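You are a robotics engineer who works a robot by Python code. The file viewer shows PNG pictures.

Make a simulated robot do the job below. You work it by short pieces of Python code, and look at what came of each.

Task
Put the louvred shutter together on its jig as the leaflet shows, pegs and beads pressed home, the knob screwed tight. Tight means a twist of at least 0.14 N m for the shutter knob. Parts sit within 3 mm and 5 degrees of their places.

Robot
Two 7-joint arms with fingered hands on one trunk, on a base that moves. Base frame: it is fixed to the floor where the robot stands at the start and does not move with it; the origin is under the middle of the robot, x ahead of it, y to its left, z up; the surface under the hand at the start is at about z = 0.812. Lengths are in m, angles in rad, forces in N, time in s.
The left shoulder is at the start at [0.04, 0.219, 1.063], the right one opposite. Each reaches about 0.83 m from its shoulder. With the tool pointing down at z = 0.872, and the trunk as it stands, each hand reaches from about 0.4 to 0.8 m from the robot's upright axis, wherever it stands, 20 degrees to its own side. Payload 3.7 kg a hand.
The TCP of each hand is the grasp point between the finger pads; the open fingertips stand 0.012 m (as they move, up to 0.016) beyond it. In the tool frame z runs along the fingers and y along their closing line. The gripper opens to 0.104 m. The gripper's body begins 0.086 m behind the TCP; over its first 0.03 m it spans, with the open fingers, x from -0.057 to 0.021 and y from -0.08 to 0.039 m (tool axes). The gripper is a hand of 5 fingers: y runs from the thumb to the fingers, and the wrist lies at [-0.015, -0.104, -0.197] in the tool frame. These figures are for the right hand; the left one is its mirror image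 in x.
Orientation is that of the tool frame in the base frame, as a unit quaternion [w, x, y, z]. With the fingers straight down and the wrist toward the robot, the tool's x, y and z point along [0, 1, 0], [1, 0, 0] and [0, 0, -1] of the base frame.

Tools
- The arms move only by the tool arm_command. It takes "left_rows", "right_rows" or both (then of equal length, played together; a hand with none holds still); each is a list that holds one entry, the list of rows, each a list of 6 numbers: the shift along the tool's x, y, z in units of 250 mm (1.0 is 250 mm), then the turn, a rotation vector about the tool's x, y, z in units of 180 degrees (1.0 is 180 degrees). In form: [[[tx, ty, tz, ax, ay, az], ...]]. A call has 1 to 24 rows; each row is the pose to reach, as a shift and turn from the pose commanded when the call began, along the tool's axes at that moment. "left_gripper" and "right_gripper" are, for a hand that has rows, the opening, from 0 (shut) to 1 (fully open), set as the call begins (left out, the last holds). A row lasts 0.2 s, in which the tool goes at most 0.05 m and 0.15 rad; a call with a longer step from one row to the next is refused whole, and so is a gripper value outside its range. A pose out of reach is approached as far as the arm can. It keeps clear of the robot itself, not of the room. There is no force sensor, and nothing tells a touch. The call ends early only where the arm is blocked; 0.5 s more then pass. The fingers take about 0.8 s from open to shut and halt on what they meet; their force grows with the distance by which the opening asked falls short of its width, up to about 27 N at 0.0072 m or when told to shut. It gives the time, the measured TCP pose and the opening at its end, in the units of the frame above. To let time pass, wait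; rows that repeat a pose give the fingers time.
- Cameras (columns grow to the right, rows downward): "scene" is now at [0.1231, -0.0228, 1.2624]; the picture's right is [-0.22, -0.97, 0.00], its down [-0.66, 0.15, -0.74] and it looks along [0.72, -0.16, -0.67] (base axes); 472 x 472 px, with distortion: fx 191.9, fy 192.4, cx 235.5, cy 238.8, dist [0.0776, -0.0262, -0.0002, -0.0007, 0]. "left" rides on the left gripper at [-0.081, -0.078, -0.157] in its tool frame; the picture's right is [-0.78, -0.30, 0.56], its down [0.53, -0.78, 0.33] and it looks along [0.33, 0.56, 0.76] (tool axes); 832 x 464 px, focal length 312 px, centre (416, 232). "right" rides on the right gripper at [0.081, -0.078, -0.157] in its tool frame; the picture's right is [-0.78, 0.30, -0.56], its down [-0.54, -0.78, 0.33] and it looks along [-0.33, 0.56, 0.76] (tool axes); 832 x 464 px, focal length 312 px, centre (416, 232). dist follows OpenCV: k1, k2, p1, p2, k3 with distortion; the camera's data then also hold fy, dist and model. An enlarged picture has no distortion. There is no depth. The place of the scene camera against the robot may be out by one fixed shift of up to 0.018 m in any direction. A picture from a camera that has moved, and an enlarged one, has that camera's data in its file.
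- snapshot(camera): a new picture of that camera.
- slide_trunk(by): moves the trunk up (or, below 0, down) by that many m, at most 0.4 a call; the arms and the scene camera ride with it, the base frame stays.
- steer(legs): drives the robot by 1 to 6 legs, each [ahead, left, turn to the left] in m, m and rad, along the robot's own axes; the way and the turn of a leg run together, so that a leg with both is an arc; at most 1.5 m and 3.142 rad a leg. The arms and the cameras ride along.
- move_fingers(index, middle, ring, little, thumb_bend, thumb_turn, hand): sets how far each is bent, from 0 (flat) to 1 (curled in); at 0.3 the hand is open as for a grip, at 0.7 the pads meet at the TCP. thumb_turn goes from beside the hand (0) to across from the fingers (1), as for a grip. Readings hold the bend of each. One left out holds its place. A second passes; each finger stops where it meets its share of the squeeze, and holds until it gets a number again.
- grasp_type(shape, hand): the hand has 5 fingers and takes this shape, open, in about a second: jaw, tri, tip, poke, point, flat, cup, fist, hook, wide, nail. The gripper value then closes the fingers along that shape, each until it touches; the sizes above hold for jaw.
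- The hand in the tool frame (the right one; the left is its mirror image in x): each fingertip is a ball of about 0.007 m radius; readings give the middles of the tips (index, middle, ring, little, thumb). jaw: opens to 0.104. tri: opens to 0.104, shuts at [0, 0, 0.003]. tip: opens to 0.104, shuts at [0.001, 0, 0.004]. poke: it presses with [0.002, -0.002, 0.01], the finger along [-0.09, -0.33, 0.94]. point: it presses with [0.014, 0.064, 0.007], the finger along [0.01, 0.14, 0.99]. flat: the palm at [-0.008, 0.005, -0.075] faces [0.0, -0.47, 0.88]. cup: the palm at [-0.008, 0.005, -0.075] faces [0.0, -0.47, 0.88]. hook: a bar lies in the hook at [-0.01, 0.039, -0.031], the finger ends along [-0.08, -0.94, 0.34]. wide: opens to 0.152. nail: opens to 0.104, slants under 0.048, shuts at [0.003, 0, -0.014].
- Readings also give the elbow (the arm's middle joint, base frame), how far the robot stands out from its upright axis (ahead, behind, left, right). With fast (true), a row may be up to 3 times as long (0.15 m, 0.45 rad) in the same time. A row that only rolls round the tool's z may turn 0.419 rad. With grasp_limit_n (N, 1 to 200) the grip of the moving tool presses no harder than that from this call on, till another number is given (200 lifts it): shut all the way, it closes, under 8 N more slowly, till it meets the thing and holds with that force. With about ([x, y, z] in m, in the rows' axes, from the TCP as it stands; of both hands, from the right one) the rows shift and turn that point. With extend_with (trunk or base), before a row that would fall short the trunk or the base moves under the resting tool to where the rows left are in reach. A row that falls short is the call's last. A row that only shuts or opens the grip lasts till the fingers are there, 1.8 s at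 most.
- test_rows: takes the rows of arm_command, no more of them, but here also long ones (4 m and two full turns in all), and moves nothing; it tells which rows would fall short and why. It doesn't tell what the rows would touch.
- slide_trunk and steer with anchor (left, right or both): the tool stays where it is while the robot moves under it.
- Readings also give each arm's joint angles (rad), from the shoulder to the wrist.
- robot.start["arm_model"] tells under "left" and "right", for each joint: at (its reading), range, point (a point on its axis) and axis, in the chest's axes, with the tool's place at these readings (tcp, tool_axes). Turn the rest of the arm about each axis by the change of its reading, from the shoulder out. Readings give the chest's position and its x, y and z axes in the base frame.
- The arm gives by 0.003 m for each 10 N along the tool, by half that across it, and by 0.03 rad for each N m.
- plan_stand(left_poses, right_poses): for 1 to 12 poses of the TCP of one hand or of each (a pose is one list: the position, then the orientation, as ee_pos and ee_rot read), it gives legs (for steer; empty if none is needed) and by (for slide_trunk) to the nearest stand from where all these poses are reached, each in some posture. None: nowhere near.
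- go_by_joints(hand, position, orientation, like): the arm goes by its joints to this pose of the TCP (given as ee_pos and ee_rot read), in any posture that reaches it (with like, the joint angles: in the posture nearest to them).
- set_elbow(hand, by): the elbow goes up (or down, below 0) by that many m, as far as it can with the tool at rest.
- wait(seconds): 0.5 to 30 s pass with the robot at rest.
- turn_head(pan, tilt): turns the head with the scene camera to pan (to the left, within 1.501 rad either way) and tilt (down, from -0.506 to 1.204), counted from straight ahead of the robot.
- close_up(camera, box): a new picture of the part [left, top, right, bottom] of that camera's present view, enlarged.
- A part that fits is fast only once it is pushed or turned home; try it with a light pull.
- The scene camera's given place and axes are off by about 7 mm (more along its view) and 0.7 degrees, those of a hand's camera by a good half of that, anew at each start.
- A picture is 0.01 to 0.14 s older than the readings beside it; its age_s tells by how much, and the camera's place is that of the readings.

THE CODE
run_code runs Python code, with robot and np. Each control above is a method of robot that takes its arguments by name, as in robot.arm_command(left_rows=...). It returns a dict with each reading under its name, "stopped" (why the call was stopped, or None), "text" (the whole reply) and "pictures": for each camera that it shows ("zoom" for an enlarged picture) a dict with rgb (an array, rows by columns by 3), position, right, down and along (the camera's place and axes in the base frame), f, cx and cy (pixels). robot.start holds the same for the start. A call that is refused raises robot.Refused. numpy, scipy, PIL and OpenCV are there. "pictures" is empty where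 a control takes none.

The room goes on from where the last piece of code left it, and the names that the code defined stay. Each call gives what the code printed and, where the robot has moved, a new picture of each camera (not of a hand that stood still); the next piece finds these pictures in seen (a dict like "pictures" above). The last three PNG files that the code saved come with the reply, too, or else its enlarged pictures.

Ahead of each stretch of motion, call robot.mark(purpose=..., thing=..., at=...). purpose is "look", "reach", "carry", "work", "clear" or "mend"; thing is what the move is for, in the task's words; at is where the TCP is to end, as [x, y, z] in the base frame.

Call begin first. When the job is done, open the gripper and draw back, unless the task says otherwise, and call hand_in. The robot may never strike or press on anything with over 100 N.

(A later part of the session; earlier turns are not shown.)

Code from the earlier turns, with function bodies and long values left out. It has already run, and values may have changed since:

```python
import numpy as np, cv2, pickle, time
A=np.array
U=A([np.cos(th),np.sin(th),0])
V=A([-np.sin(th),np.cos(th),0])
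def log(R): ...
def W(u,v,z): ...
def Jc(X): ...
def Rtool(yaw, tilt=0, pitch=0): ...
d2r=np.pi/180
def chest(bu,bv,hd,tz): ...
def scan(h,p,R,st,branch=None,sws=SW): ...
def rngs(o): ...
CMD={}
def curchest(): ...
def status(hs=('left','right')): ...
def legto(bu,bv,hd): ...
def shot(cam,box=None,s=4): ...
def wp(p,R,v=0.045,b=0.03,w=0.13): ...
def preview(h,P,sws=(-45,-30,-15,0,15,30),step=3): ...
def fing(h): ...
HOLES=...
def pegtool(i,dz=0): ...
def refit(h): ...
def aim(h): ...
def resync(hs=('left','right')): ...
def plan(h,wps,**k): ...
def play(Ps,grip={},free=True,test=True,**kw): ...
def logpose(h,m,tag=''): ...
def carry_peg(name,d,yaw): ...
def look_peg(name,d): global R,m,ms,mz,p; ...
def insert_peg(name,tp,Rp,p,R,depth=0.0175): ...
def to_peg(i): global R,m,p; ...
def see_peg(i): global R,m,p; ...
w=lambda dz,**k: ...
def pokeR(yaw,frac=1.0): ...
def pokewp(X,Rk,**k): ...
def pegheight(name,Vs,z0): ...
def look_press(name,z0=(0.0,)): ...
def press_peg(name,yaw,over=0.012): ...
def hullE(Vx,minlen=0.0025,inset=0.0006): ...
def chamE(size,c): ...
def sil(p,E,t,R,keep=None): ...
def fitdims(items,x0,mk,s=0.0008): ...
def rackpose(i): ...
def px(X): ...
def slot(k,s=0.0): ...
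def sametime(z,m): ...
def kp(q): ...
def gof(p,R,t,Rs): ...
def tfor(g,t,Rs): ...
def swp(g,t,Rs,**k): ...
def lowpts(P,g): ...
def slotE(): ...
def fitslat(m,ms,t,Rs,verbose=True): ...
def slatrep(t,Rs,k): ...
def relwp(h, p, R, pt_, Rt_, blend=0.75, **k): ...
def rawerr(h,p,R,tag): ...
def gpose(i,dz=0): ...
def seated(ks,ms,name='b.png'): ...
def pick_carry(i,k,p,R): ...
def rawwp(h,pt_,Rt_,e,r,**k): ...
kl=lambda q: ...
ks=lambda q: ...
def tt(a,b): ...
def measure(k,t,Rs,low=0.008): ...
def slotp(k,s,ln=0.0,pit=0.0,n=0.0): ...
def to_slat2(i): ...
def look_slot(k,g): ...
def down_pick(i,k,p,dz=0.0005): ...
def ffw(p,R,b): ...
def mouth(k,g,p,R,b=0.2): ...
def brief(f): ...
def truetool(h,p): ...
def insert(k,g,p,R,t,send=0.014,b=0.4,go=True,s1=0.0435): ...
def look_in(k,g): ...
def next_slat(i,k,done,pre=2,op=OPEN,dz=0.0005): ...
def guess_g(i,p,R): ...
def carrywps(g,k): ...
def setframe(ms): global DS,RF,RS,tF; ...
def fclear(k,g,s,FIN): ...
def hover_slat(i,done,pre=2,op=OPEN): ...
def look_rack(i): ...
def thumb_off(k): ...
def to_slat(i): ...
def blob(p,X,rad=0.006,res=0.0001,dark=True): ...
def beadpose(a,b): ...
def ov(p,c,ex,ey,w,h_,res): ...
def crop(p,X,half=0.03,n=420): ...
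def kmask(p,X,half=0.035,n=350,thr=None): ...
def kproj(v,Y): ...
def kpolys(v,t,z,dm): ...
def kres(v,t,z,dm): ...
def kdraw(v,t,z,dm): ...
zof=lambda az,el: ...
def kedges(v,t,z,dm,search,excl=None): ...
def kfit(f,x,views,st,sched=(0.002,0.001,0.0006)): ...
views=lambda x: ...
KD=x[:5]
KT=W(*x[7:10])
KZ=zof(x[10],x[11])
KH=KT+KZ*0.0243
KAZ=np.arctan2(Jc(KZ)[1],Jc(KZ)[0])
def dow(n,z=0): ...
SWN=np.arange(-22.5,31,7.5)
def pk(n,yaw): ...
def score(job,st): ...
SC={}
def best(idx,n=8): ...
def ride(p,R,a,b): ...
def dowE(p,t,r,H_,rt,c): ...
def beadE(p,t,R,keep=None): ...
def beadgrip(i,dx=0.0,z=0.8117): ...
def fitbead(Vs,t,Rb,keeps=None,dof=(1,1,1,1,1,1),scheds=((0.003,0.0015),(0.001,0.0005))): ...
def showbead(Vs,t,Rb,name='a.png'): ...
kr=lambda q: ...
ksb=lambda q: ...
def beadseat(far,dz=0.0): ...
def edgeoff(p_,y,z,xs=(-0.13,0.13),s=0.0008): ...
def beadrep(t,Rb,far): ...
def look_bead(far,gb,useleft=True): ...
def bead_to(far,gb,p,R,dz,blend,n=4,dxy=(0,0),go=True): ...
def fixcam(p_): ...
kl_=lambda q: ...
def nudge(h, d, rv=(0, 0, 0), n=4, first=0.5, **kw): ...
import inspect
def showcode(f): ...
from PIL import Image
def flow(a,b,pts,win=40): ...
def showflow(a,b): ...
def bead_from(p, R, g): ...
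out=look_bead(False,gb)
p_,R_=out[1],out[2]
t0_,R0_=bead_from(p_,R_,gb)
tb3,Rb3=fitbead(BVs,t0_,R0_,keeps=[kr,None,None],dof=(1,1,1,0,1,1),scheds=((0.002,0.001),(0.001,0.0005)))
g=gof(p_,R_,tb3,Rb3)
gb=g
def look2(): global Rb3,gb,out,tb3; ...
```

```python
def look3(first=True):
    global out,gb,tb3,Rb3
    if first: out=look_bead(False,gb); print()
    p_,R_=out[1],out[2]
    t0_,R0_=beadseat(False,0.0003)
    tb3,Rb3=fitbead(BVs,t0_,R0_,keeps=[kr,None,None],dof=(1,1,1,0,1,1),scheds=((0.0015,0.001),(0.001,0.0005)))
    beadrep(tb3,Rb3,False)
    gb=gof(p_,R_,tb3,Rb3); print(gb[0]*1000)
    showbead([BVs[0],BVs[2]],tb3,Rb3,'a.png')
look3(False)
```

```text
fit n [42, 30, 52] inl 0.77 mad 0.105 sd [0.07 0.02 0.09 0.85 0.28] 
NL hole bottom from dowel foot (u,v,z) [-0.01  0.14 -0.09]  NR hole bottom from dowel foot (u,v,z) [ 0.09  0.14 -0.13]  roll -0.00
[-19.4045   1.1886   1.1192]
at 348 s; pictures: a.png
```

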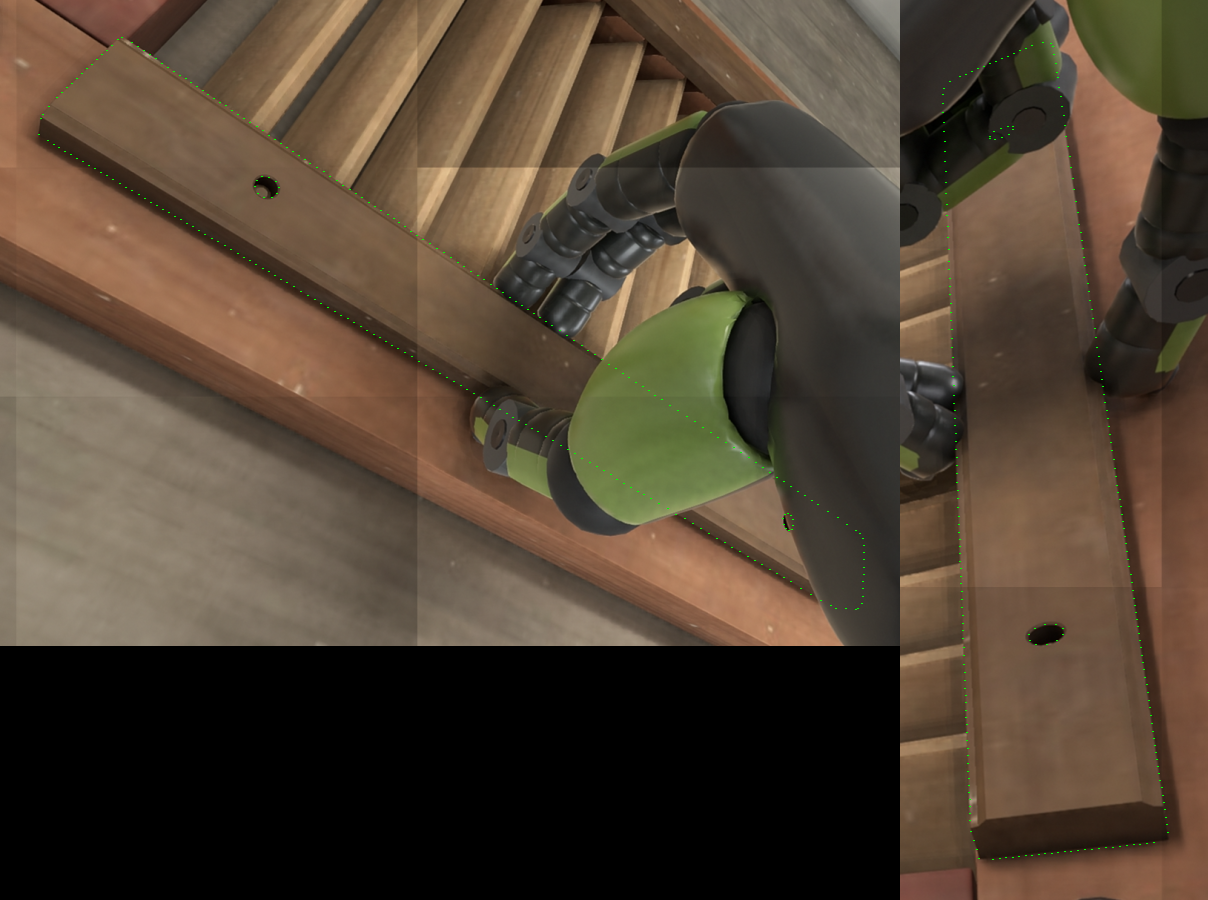

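```python
ref0=shot('left',(380,0,832,340),5)
r=nudge('right',A([0,0,-0.003]),n=2,first=0.7)
status()
robot.mark(purpose="work", thing="second bead (light pull)", at=[round(float(x),4) for x in CMD['right'][0]+A([0,0,0.011])])
r=nudge('right',A([0,0,0.011]),n=4,first=0.4)
ref1=shot('left',(380,0,832,340),5)
look3()
Image.fromarray(ref1['rgb'].astype(np.uint8)).resize((1130,850)).save('b.png')
```

```text
right rows 2 read-aim mm [-0.7 -0.7  7. ] mrad [1.7 1.9 4.3]
t 348.4 base [0.0946 0.0069] 0.02 chest z 1.1735
left [0.5494 0.1753 0.9353] [-58.66 -19.23  -5.09] w 0.0094 q [ 0.965  1.124 -1.117  1.908  1.848 -0.686 -0.569] sw -8 elb [0.256 0.506 1.094] clr [0.74  0.159 0.255]
right [ 0.4459 -0.0561  0.8575] [ 0.48 -1.2  -1.6 ] w 0.0249 q [ 1.478  0.449 -2.005  2.346 -2.566  1.621 -1.098] sw 9 elb [ 0.433 -0.329  1.139] clr [0.259 0.731 0.223]
right rows 4 read-aim mm [-0.5  0.8 -2.3] mrad [-3.6 -1.5  2.8]
right resect n 34 corr [-0.52 -1.2   0.94] [-0.7  0.5  0.2] med 0.19
true [445.9 -54.7 857.9] [ 0.39 -1.26 -1.81] true-aim [-0.7  0.8 -3.6] [-1.8  0.8  2.8]
bead true-CMD [-1.2  0.4 -5.3] [ 0.1 -3.   3.8]
scene resect n 92 corr [ 0.51 -0.71 -0.03] [-0.1 -0.   0. ] med 0.20
left resect n 87 corr [-0.9  -0.85  0.02] [ 0.2  0.1 -1. ] med 0.23
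fit n [39, 34, 43] inl 0.69 mad 0.156 sd [0.07 0.07 0.09 7.04 0.71 0.33] 
NL hole bottom from dowel foot (u,v,z) [-0.06  0.5   0.05]  NR hole bottom from dowel foot (u,v,z) [-0.11  0.5  -1.32]  roll -0.31
in hand [-19.1   0.9   2.2] [0.96 2.2  0.1 ]
frame [-0.09  0.4 ] -0.4 frame [-0.13  0.26] -0.6 frame [-0.12 -0.21] -0.7 
fit n [40, 33, 52] inl 0.79 mad 0.103 sd [0.06 0.02 0.07 0.58 0.26] 
NL hole bottom from dowel foot (u,v,z) [-0.07  0.48  0.09]  NR hole bottom from dowel foot (u,v,z) [-0.12  0.48 -0.02]  roll 0.00
[-19.0293   1.0072   1.5116]
at 350 s; pictures: scene, a.png, b.png
```

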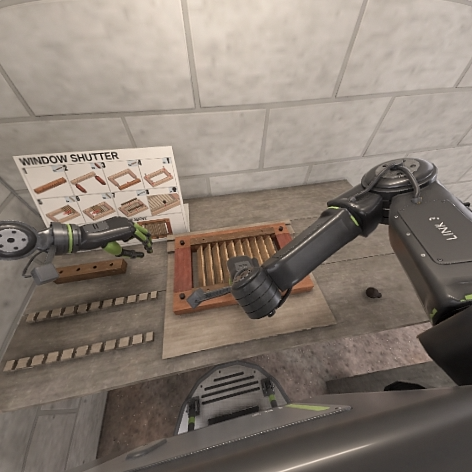

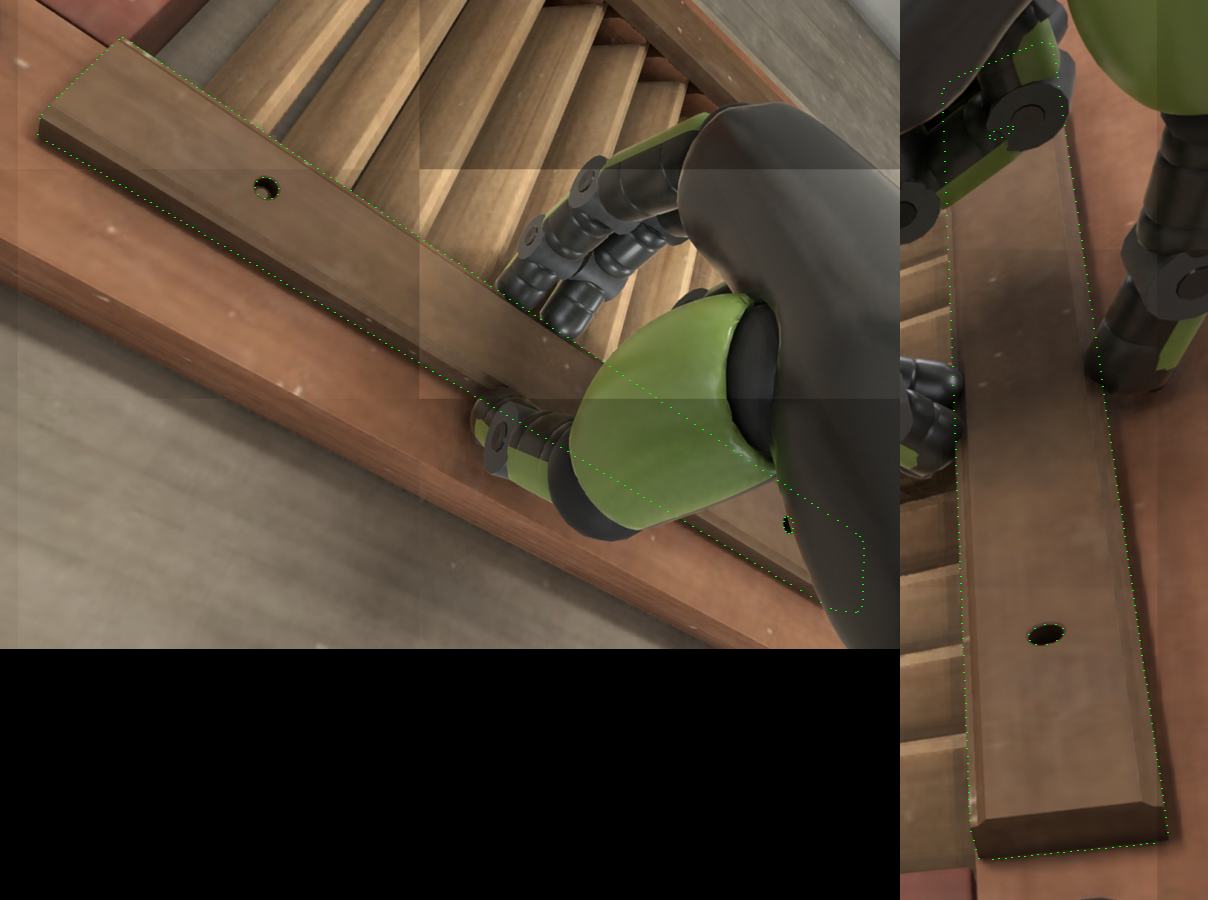

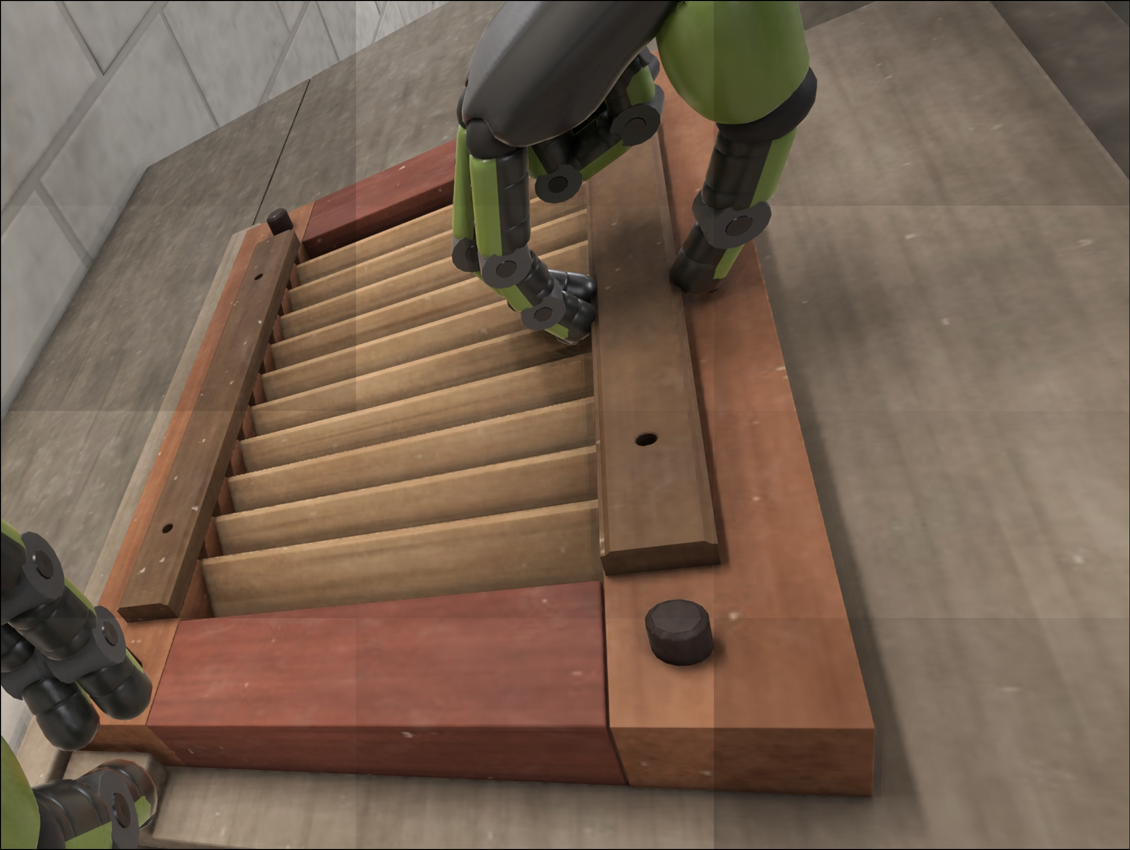

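```python
fn=[k for k,v in globals().items() if inspect.isfunction(v)]
print(fn)
print({k:np.round(Jc(v),4) for k,v in HOLES.items()} if isinstance(HOLES,dict) else HOLES)
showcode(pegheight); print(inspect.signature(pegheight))
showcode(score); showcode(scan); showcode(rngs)
fing('left')
```

```text
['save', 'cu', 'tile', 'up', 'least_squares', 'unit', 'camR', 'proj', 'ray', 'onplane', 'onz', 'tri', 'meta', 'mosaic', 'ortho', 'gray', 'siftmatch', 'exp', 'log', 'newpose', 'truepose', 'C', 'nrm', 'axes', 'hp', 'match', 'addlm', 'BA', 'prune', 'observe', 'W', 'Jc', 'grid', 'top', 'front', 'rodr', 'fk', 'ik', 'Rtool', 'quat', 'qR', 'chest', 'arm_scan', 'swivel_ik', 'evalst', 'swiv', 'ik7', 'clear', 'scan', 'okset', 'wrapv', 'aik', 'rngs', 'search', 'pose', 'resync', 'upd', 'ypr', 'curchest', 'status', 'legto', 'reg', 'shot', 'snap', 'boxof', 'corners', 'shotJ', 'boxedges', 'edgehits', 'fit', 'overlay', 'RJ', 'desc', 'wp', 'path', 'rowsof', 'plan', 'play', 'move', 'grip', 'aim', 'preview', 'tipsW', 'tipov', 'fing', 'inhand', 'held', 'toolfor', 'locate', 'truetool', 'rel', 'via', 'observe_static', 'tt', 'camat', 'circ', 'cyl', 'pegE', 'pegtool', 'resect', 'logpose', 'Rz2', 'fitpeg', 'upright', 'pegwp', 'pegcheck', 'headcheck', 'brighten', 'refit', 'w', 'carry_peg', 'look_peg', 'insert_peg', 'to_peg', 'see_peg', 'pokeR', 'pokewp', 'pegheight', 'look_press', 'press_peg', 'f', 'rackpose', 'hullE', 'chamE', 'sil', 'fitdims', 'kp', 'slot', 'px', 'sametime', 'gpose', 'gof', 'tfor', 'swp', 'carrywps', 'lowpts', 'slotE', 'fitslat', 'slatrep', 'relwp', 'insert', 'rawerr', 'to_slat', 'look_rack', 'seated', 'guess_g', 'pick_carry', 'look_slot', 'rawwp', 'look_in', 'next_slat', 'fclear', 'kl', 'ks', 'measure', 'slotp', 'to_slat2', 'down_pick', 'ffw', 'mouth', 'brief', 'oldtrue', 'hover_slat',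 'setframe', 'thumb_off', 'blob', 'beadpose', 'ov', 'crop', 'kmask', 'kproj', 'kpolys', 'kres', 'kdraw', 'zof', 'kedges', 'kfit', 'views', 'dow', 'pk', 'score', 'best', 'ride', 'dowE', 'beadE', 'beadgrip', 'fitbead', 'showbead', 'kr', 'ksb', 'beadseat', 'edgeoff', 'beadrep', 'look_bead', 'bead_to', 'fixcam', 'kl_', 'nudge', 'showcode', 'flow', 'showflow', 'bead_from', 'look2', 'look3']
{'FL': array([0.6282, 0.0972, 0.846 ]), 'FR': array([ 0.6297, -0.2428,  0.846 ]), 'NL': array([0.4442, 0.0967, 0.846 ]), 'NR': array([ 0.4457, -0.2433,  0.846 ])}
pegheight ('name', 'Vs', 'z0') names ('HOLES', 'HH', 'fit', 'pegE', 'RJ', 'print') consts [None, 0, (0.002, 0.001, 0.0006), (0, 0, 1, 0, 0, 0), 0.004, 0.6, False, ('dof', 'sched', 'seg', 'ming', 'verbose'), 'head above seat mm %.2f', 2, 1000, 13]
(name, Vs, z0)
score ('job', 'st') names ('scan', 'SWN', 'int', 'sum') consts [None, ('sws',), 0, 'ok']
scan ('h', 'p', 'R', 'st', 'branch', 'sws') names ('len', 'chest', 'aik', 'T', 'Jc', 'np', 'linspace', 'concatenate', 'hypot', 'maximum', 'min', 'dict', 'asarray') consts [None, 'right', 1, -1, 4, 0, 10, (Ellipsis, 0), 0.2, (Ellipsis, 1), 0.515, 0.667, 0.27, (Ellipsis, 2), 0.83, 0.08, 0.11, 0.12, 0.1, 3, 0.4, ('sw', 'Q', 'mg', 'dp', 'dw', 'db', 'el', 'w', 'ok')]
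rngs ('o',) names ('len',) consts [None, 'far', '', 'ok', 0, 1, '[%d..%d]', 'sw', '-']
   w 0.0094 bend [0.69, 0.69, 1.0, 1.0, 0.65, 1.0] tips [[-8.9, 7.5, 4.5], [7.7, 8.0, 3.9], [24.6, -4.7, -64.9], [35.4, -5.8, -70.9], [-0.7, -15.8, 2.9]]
at 350 s; pictures: none, as the robot has not moved
```

```python
dF=W(0,0.0003,0)-W(0,0,0)
def pegpose(n,z=0.8575):
    R=Rtool(0.3*d2r,-1*d2r,0)
    X=HOLES[n]+dF
    return A([X[0],X[1],z])+0.0012*U, R
pR,RR=pegpose('FR'); pL,RL=pegpose('FL')
p0,R0=aim('right'); l0,RL0=aim('left')
up_=A([0,0,1.0])
wR=[wp(A([p0[0],p0[1],0.893]),R0,v=0.025,b=0.02), wp(pR+0.036*up_,RR,v=0.045,b=0.015), wp(pR+0.014*up_,RR,v=0.014,b=0.004), wp(pR,RR,v=0.006)]
wL=[wp(pL+0.040*up_,RL,v=0.03,b=0.015,w=0.12), wp(pL+0.014*up_,RL,v=0.014,b=0.004), wp(pL,RL,v=0.006)]
PR=plan('right',wR); PL=plan('left',wL)
print(len(PR),len(PL))
preview('right',PR,step=4); preview('left',PL,step=4)
for h,n in (('right','NR'),('left','NL')):
    p,R=pegpose(n); preview(h,[(p+0.035*up_,R),(p,R)],step=1)
```

```text
12 18
[ 0.514 -0.123  0.895] [ 0. -1. -1.] mg [0.01 0.15 0.22 0.22 0.22 0.22] pillar [0.18 0.17 0.17 0.18 0.2  0.22] wall 1.03
[ 0.624 -0.235  0.895] [ 0. -1. -0.] mg [0.24 0.36 0.46 0.53 0.56 0.18] pillar [0.15 0.13 0.13 0.13 0.14 0.16] wall 1.06
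[ 0.631 -0.242  0.859] [ 0. -1. -0.] mg [0.21 0.31 0.4  0.46 0.5  0.21] pillar [0.15 0.13 0.12 0.13 0.15 0.17] wall 1.06
[0.557 0.168 0.93 ] [-53. -17.  -6.] mg [0.57 0.57 0.57 0.57 0.53 0.02] pillar [0.74 0.74 0.74 0.74 0.74 0.74] wall 0.16
[0.58  0.146 0.919] [-36. -12.  -6.] mg [0.51 0.51 0.51 0.51 0.51 0.18] pillar [0.74 0.74 0.74 0.74 0.74 0.74] wall 0.18
[0.603 0.124 0.908] [-19.  -6.  -4.] mg [0.55 0.55 0.55 0.55 0.55 0.28] pillar [0.74 0.74 0.74 0.74 0.74 0.74] wall 0.22
[0.626 0.101 0.897] [-2. -1. -0.] mg [0.42 0.51 0.63 0.69 0.63 0.37] pillar [0.71 0.71 0.71 0.71 0.71 0.71] wall 0.28
[0.629 0.099 0.856] [ 0. -1.  0.] mg [0.49 0.56 0.66 0.76 0.61 0.35] pillar [0.71 0.71 0.71 0.71 0.71 0.71] wall 0.29
[ 0.447 -0.243  0.893] [ 0. -1.  0.] mg [-0.03 -0.03 -0.03 -0.03 -0.03 -0.03] pillar [0.1  0.05 0.01 0.01 0.04 0.07] wall 1.09
[ 0.447 -0.243  0.858] [ 0. -1.  0.] mg [0.03 0.03 0.03 0.03 0.03 0.01] pillar [0.1  0.05 0.02 0.   0.04 0.08] wall 1.08
[0.445 0.097 0.893] [ 0. -1.  0.] mg [0.04 0.08 0.08 0.08 0.08 0.08] pillar [0.64 0.64 0.64 0.64 0.64 0.64] wall 0.27
[0.445 0.097 0.858] [ 0. -1.  0.] mg [0.13 0.13 0.13 0.13 0.13 0.13] pillar [0.64 0.64 0.64 0.64 0.64 0.64] wall 0.26
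at 350 s; pictures: none, as the robot has not moved
```

```python
robot.mark(purpose="clear", thing="second bead", at=[round(float(x),4) for x in A([p0[0],p0[1],0.893])])
r=nudge('right',A([0,0,-0.003]),n=2,first=0.7,grip={'right':0.037/0.104})
p0,R0=aim('right')
wL=[wp(pL+0.040*up_,RL,v=0.05,b=0.015,w=0.14), wp(pL+0.014*up_,RL,v=0.014,b=0.004), wp(pL,RL,v=0.006)]
PL=plan('left',wL)
for v_ in (0.045,0.04,0.035,0.03,0.027,0.024,0.021,0.018):
    wR=[wp(A([p0[0],p0[1],0.893]),R0,v=0.02,b=0.02), wp(pR+0.036*up_,RR,v=v_,b=0.015), wp(pR+0.014*up_,RR,v=0.014,b=0.004), wp(pR,RR,v=0.006)]
    PR=plan('right',wR)
    if len(PR)>=len(PL): break
print(len(PR),len(PL))
robot.mark(purpose="reach", thing="far pegs", at=[round(float(x),4) for x in pR])
r=play({'right':PR,'left':PL},grip={'left':0.034/0.104})
status()
Vr=shot('right',(250,120,560,400),5); Vl=shot('left',(270,120,580,400),5)
Image.fromarray(np.hstack([Vl['rgb'],Vr['rgb']]).astype(np.uint8)).resize((1550,700)).save('a.png')
```

```text
right rows 2 read-aim mm [-0.2  1.2  0.5] mrad [-2.1 -2.7  2.8]
13 13
right rows 13 read-aim mm [ 0.7 -0.   0.1] mrad [2.8 2.1 1.3]
left rows 13 read-aim mm [ 0.  -1.3  0.3] mrad [4.1 3.6 1.3]
t 353.7 base [0.0946 0.0069] 0.02 chest z 1.1777
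left [0.6295 0.0961 0.8578] [ 0.37 -0.79  0.23] w 0.0336 q [ 1.051  0.508 -1.293  1.744  0.522 -1.381  1.175] sw -20 elb [0.38  0.366 1.041] clr [0.701 0.299 0.211]
right [ 0.6316 -0.2426  0.8576] [ 0.37 -0.88  0.16] w 0.0364 q [ 1.616  0.955 -2.044  1.834 -2.379  0.834 -1.826] sw 18 elb [ 0.343 -0.459  1.178] clr [0.146 0.88  0.225]
at 354 s; pictures: scene, right, left, a.png
```

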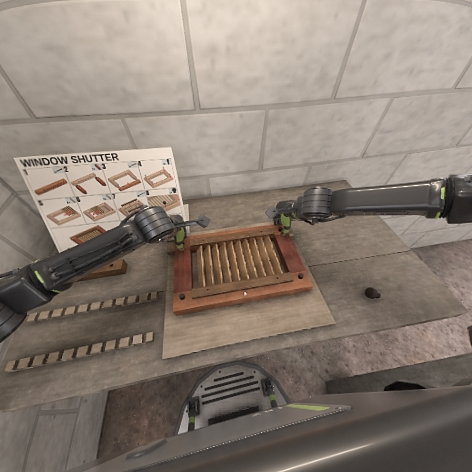

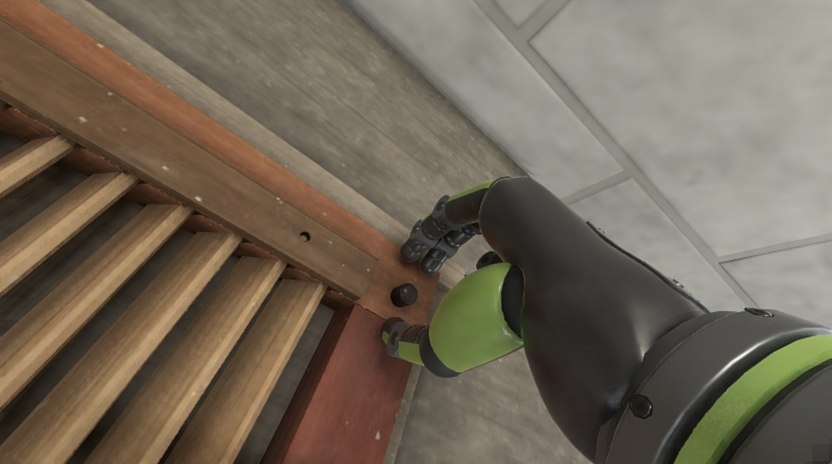

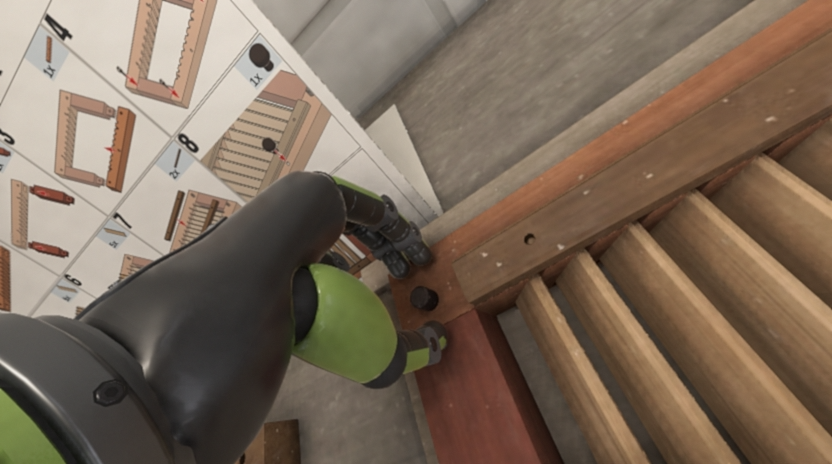

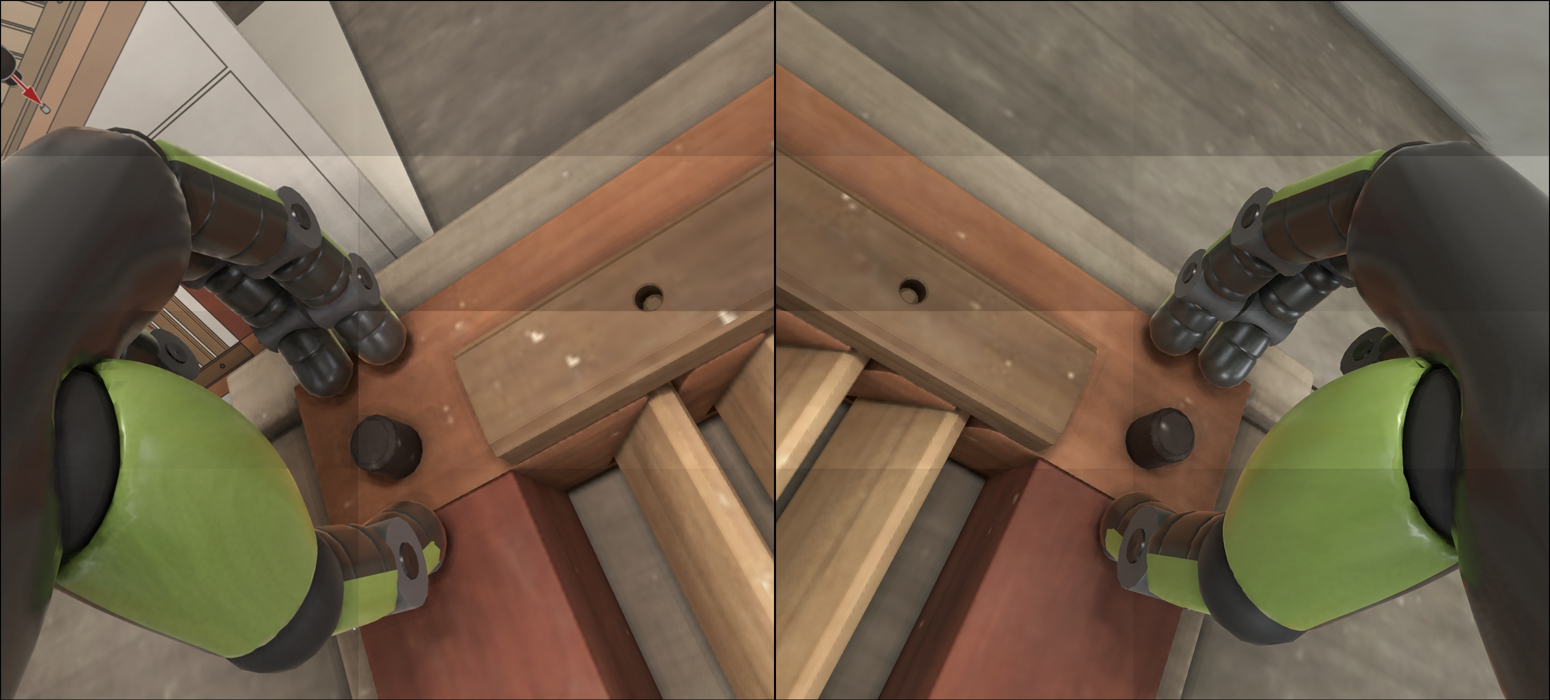

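```python
Vlf=shot('left',(0,0,420,330),4)
Image.fromarray(Vlf['rgb'].astype(np.uint8)).save('b.png')
robot.mark(purpose="work", thing="far pegs (light pull)", at=[round(float(x),4) for x in pR+0.004*up_])
r=play({'right':[CMD['right']],'left':[CMD['left']]},grip={'right':0.0,'left':0.0},free=False,grasp_limit_n=12)
fing('right');fing('left')
Vr0=shot('right',(150,120,560,400),5); Vl0=shot('left',(270,120,680,400),5)
def lift_both(dz,hs=('right','left'),n=2):
    return play({h:[(CMD[h][0]+A([0,0,dz*f]),CMD[h][1]) for f in np.linspace(0.6,1,n)] for h in hs},free=False)
r=lift_both(0.004)
fing('right');fing('left')
Vr1=shot('right',(150,120,560,400),5); Vl1=shot('left',(270,120,680,400),5)
def pair(a,b,c,d,name):
    im=np.vstack([np.hstack([a['rgb'][:1390,:2040],b['rgb'][:1390,:2040]]),np.hstack([c['rgb'][:1390,:2040],d['rgb'][:1390,:2040]])]).astype(np.uint8)
    Image.fromarray(im).resize((1632,1112)).save(name)
pair(Vl0,Vr0,Vl1,Vr1,'a.png')
```

```text
right rows 1 read-aim mm [0.1 0.4 0.2] mrad [3.7 3.4 5.6]
left rows 1 read-aim mm [ 0.7 -1.3  1.1] mrad [2.9 2.3 1.1]
   w 0.0013 bend [0.7, 0.7, 0.96, 0.98, 0.67, 1.0] tips [[8.8, 5.2, 3.8], [-9.4, 6.2, 4.0], [-25.3, -6.7, -58.8], [-35.8, -7.5, -63.6], [0.5, -14.7, 4.5]]
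   w 0.001 bend [0.7, 0.69, 0.97, 0.98, 0.68, 1.0] tips [[-8.6, 5.4, 4.6], [9.2, 7.7, 3.7], [24.5, -6.9, -58.7], [35.1, -7.5, -65.1], [0.2, -14.0, 3.9]]
right rows 2 read-aim mm [ 0.3  0.  -3.8] mrad [4.  0.6 5.6]
left rows 2 read-aim mm [ 0.6 -0.9 -2.4] mrad [ 3.1 -0.5  1.1]
   w 0.0028 bend [0.7, 0.7, 1.0, 1.0, 0.66, 1.0] tips [[8.8, 5.2, 3.8], [-9.4, 6.2, 4.0], [-24.4, -5.2, -64.3], [-37.1, -6.4, -69.8], [-0.3, -13.9, 3.0]]
   w 0.0022 bend [0.7, 0.7, 1.0, 1.0, 0.66, 1.0] tips [[-8.9, 4.1, 3.6], [8.9, 7.6, 3.7], [24.3, -5.7, -62.7], [36.8, -6.2, -68.5], [0.8, -13.5, 3.7]]
at 357 s; pictures: scene, right, left, b.png, a.png
```

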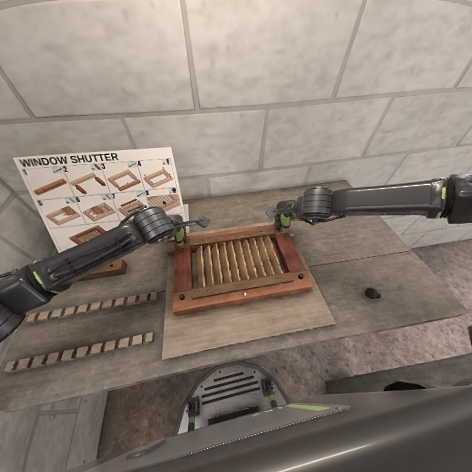

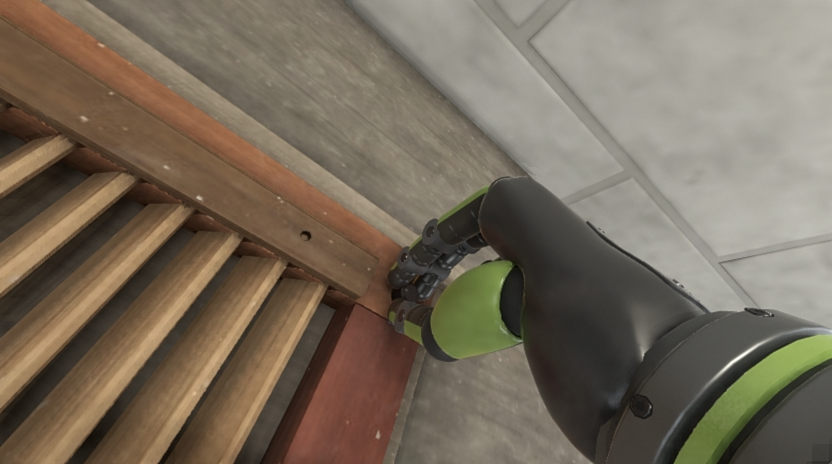

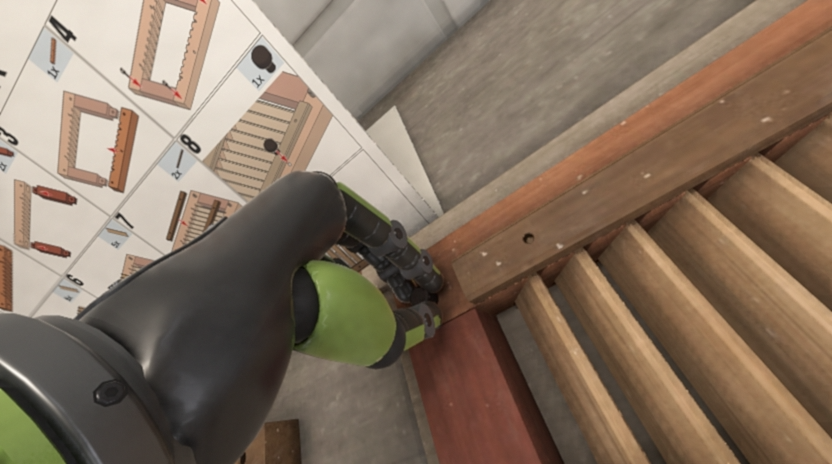

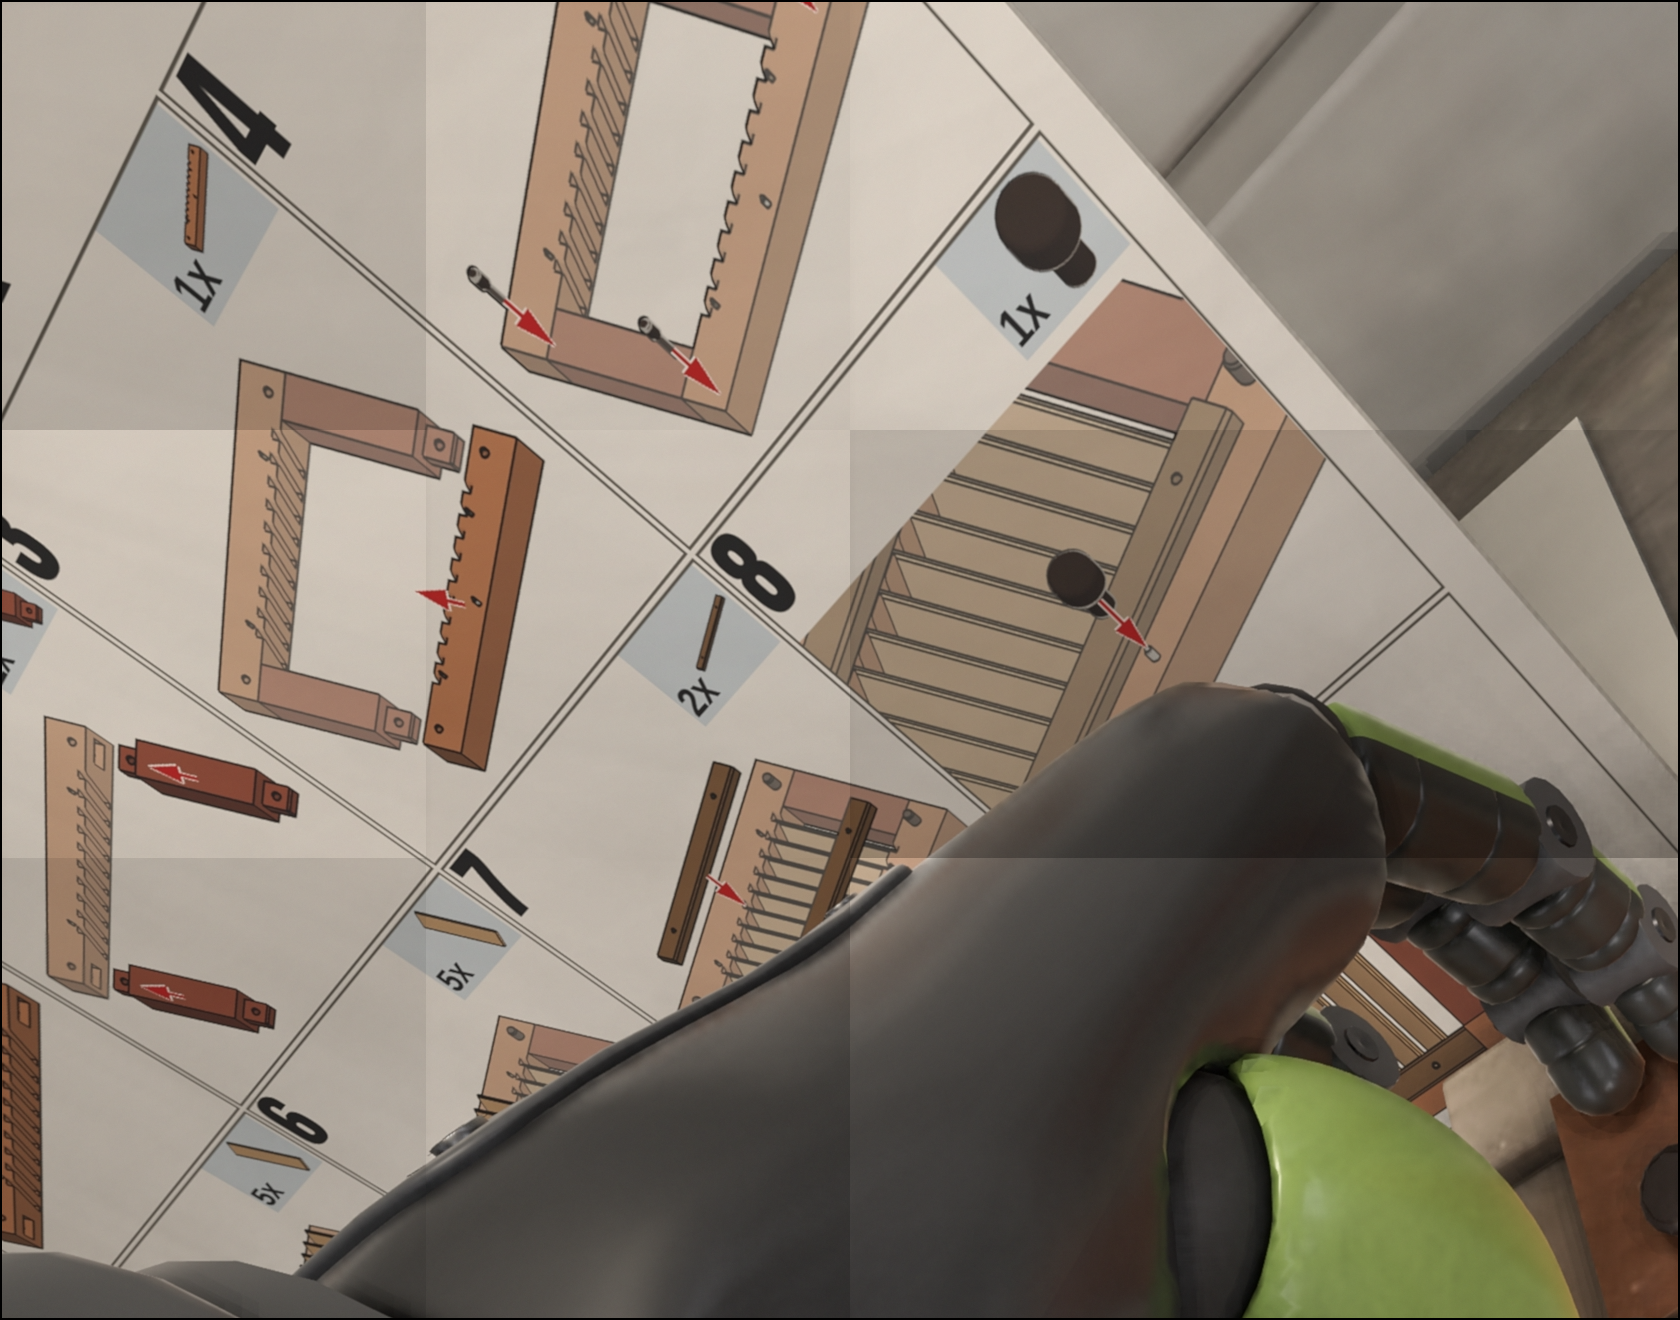

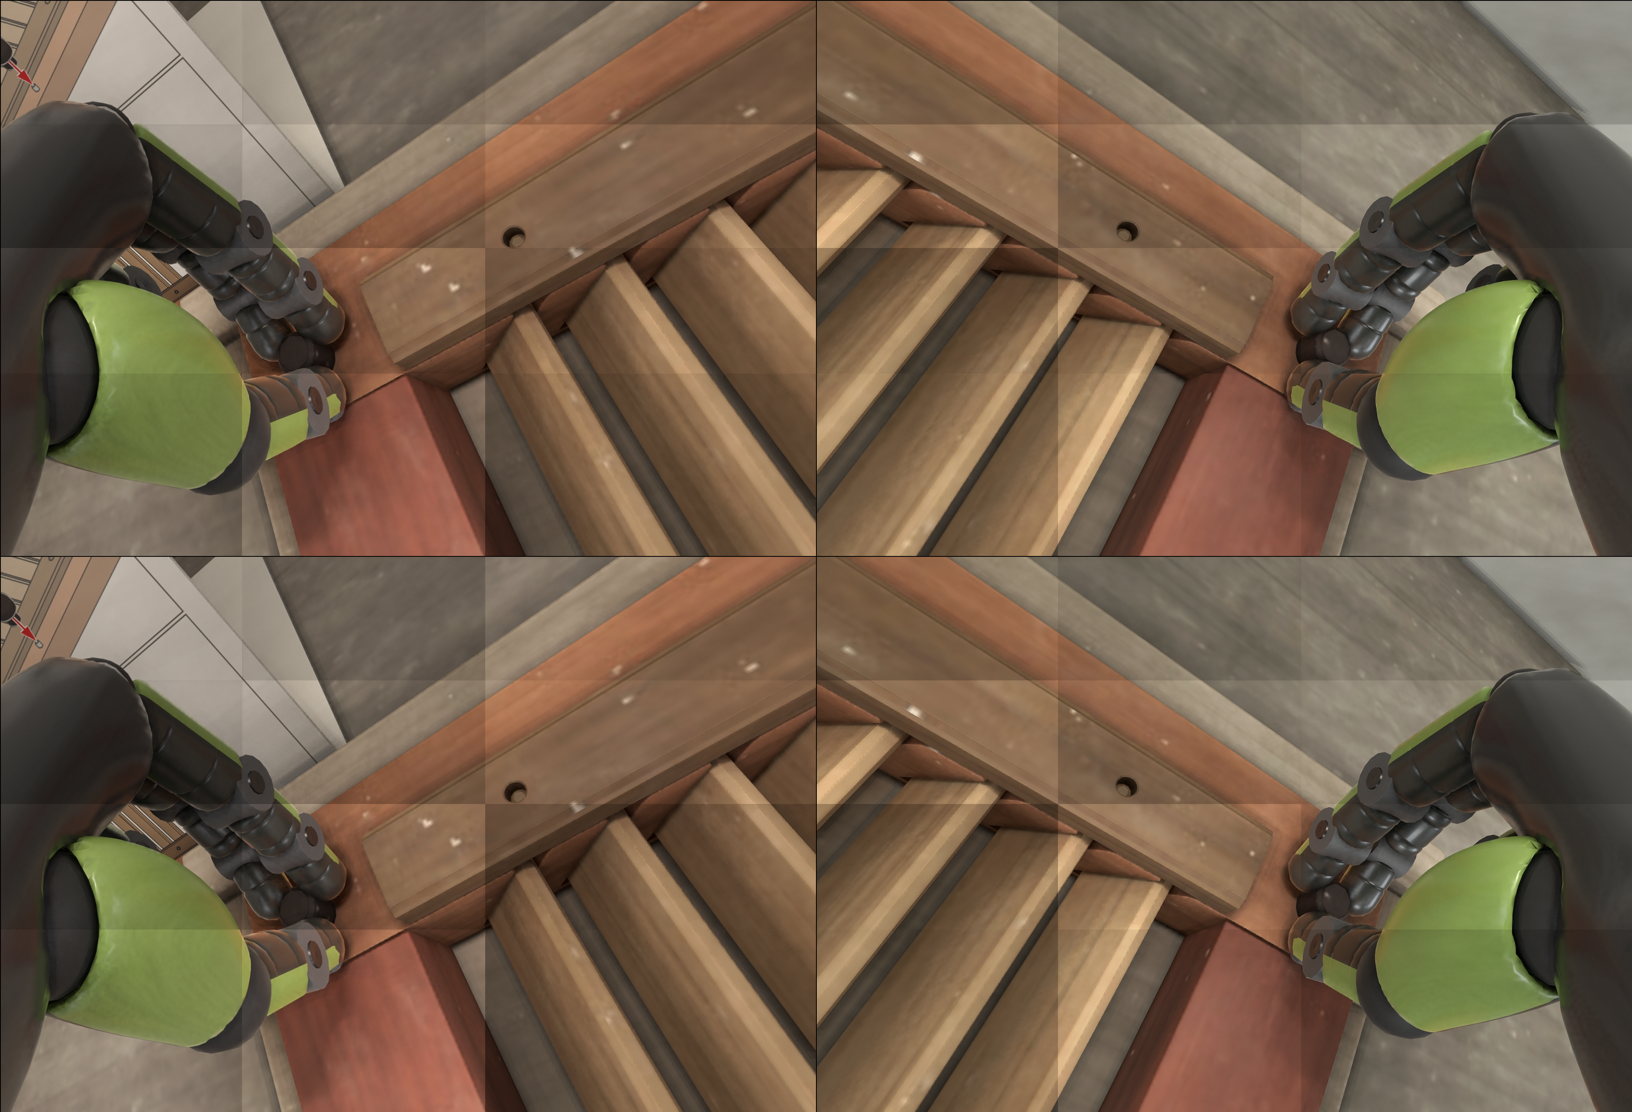

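```python
print(KD, KT, KZ, KH, KAZ/d2r if 'KAZ' in globals() else None)
print(Jc(KH), Jc(KT))
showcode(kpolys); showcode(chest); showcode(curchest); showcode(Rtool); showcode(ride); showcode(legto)
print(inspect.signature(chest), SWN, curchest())
try: print(type(SC), list(SC.items())[:1] if isinstance(SC,dict) else SC[:1])
except Exception as e: print(e)
```

```text
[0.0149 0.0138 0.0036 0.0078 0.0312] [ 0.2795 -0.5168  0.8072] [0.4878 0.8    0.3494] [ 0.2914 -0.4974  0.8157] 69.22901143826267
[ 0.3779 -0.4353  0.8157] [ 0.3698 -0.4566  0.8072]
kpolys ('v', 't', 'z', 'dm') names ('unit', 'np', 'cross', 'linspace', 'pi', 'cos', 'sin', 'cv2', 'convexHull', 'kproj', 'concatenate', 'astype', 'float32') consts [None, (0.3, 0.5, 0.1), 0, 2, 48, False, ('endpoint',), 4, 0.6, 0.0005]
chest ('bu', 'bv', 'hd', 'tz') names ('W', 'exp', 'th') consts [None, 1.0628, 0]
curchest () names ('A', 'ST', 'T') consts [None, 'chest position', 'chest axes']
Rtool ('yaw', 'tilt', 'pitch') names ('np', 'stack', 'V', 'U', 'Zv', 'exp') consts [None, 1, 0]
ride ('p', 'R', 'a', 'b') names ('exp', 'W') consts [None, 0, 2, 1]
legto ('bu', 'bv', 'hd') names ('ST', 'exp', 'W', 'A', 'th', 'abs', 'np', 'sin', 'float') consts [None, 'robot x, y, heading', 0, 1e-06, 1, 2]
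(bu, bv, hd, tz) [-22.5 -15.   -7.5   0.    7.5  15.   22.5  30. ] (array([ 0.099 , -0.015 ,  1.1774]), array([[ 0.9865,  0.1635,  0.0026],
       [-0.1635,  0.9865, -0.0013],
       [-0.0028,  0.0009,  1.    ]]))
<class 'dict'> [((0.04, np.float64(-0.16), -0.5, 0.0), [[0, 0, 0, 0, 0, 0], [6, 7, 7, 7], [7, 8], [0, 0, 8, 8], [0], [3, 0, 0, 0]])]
at 357 s; pictures: none, as the robot has not moved
```

```python
def Rpick(pit,tilt=0): return Rtool(KAZ-np.pi/2,tilt*d2r,pit*d2r)
Rp=Rpick(-30); print('tool z in bench',np.round([Rp[:,2]@U,Rp[:,2]@V,Rp[2,2]],3),'angle to -axis',np.degrees(np.arccos(-Rp[:,2]@KZ)))
def mgs(h,p,R,st,sws):
    o=scan(h,p,R,st,sws=A(sws,float) if False else np.array(sws,float))
    if o is None: return np.full(len(sws),-1.0),np.zeros(len(sws)),np.zeros(len(sws))
    return o['mg'],o['dp'],o['dw']
def mm(h,p,R,st,sws):
    m,dp,dw=mgs(h,p,R,st,sws); return float(np.min(m)),float(np.min(dp if h=='right' else dw))
STUDP=dow('stud',0.0)
for st in [(0.0946,0.0069,0.02,0.118),(0.07,0.16,-0.2,0.118),(0.07,0.16,-0.2,0.06),(0.07,0.16,-0.2,0.02),(0.07,0.12,-0.2,0.06),(0.04,0.12,-0.2,0.06),(0.04,0.12,-0.1,0.06),(0.04,0.18,-0.3,0.06),(0.08,0.2,-0.3,0.06)]:
    print(st)
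    print('  pick',[ (pit,np.round(mm('right',KH,Rpick(pit),st,[10,20]),2).tolist()) for pit in (-10,-20,-30,-40)],' NR',np.round(mm('right',pegpose('NR')[0]+0.03*up_,pegpose('NR')[1],st,[10,20]),2))
    print('  screw',[(y,round(mm('left',STUDP+A([0,0,0.03]),Rtool(y*d2r,0,0),st,[-20,-5])[0],2)) for y in (30,10,-10,-40,-80,-120,-150,-170,-190)])
```

```text
tool z in bench [-0.177 -0.468 -0.866] angle to -axis 39.548485382760546
(0.0946, 0.0069, 0.02, 0.118)
  pick [(-10, [-0.03, 0.0]), (-20, [-0.1, 0.0]), (-30, [-0.17, 0.0]), (-40, [-0.21, 0.0])]  NR [0.01 0.02]
  screw [(30, -0.15), (10, -0.01), (-10, 0.2), (-40, 0.39), (-80, 0.52), (-120, 0.65), (-150, 0.49), (-170, 0.33), (-190, 0.14)]
(0.07, 0.16, -0.2, 0.118)
  pick [(-10, [0.45, 0.14]), (-20, [0.23, 0.14]), (-30, [0.07, 0.14]), (-40, [-0.08, 0.14])]  NR [0.17 0.14]
  screw [(30, -0.02), (10, 0.08), (-10, 0.21), (-40, 0.38), (-80, 0.51), (-120, 0.43), (-150, 0.25), (-170, 0.08), (-190, -1.0)]
(0.07, 0.16, -0.2, 0.06)
  pick [(-10, [0.49, 0.14]), (-20, [0.39, 0.14]), (-30, [0.14, 0.14]), (-40, [0.06, 0.14])]  NR [0.38 0.14]
  screw [(30, -0.13), (10, -0.02), (-10, 0.15), (-40, 0.37), (-80, 0.5), (-120, 0.43), (-150, 0.26), (-170, 0.1), (-190, -0.1)]
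(0.07, 0.16, -0.2, 0.02)
  pick [(-10, [0.47, 0.14]), (-20, [0.5, 0.14]), (-30, [0.31, 0.14]), (-40, [0.09, 0.14])]  NR [0.29 0.14]
  screw [(30, -0.19), (10, -0.08), (-10, 0.08), (-40, 0.36), (-80, 0.49), (-120, 0.43), (-150, 0.26), (-170, 0.11), (-190, -0.09)]
(0.07, 0.12, -0.2, 0.06)
  pick [(-10, [0.49, 0.1]), (-20, [0.28, 0.1]), (-30, [0.17, 0.1]), (-40, [0.04, 0.1])]  NR [0.26 0.1 ]
  screw [(30, -0.19), (10, -0.07), (-10, 0.1), (-40, 0.44), (-80, 0.62), (-120, 0.56), (-150, 0.4), (-170, 0.27), (-190, 0.11)]
(0.04, 0.12, -0.2, 0.06)
  pick [(-10, [0.17, 0.1]), (-20, [0.17, 0.1]), (-30, [0.21, 0.1]), (-40, [0.08, 0.1])]  NR [0.19 0.1 ]
  screw [(30, -0.14), (10, -0.01), (-10, 0.16), (-40, 0.5), (-80, 0.63), (-120, 0.55), (-150, 0.38), (-170, 0.23), (-190, 0.06)]
(0.04, 0.12, -0.1, 0.06)
  pick [(-10, [0.24, 0.1]), (-20, [0.33, 0.1]), (-30, [0.1, 0.1]), (-40, [0.05, 0.1])]  NR [0.37 0.1 ]
  screw [(30, -0.09), (10, 0.04), (-10, 0.22), (-40, 0.42), (-80, 0.52), (-120, 0.41), (-150, 0.22), (-170, 0.05), (-190, -1.0)]
(0.04, 0.18, -0.3, 0.06)
  pick [(-10, [0.38, 0.14]), (-20, [0.41, 0.16]), (-30, [0.29, 0.16]), (-40, [0.13, 0.16])]  NR [0.3  0.16]
  screw [(30, -0.09), (10, 0.02), (-10, 0.18), (-40, 0.45), (-80, 0.57), (-120, 0.49), (-150, 0.31), (-170, 0.12), (-190, -1.0)]
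(0.08, 0.2, -0.3, 0.06)
  pick [(-10, [0.21, 0.15]), (-20, [0.28, 0.17]), (-30, [0.27, 0.18]), (-40, [0.09, 0.18])]  NR [0.19 0.18]
  screw [(30, -0.12), (10, -0.02), (-10, 0.13), (-40, 0.35), (-80, 0.49), (-120, 0.44), (-150, 0.27), (-170, 0.1), (-190, -1.0)]
at 357 s; pictures: none, as the robot has not moved
```

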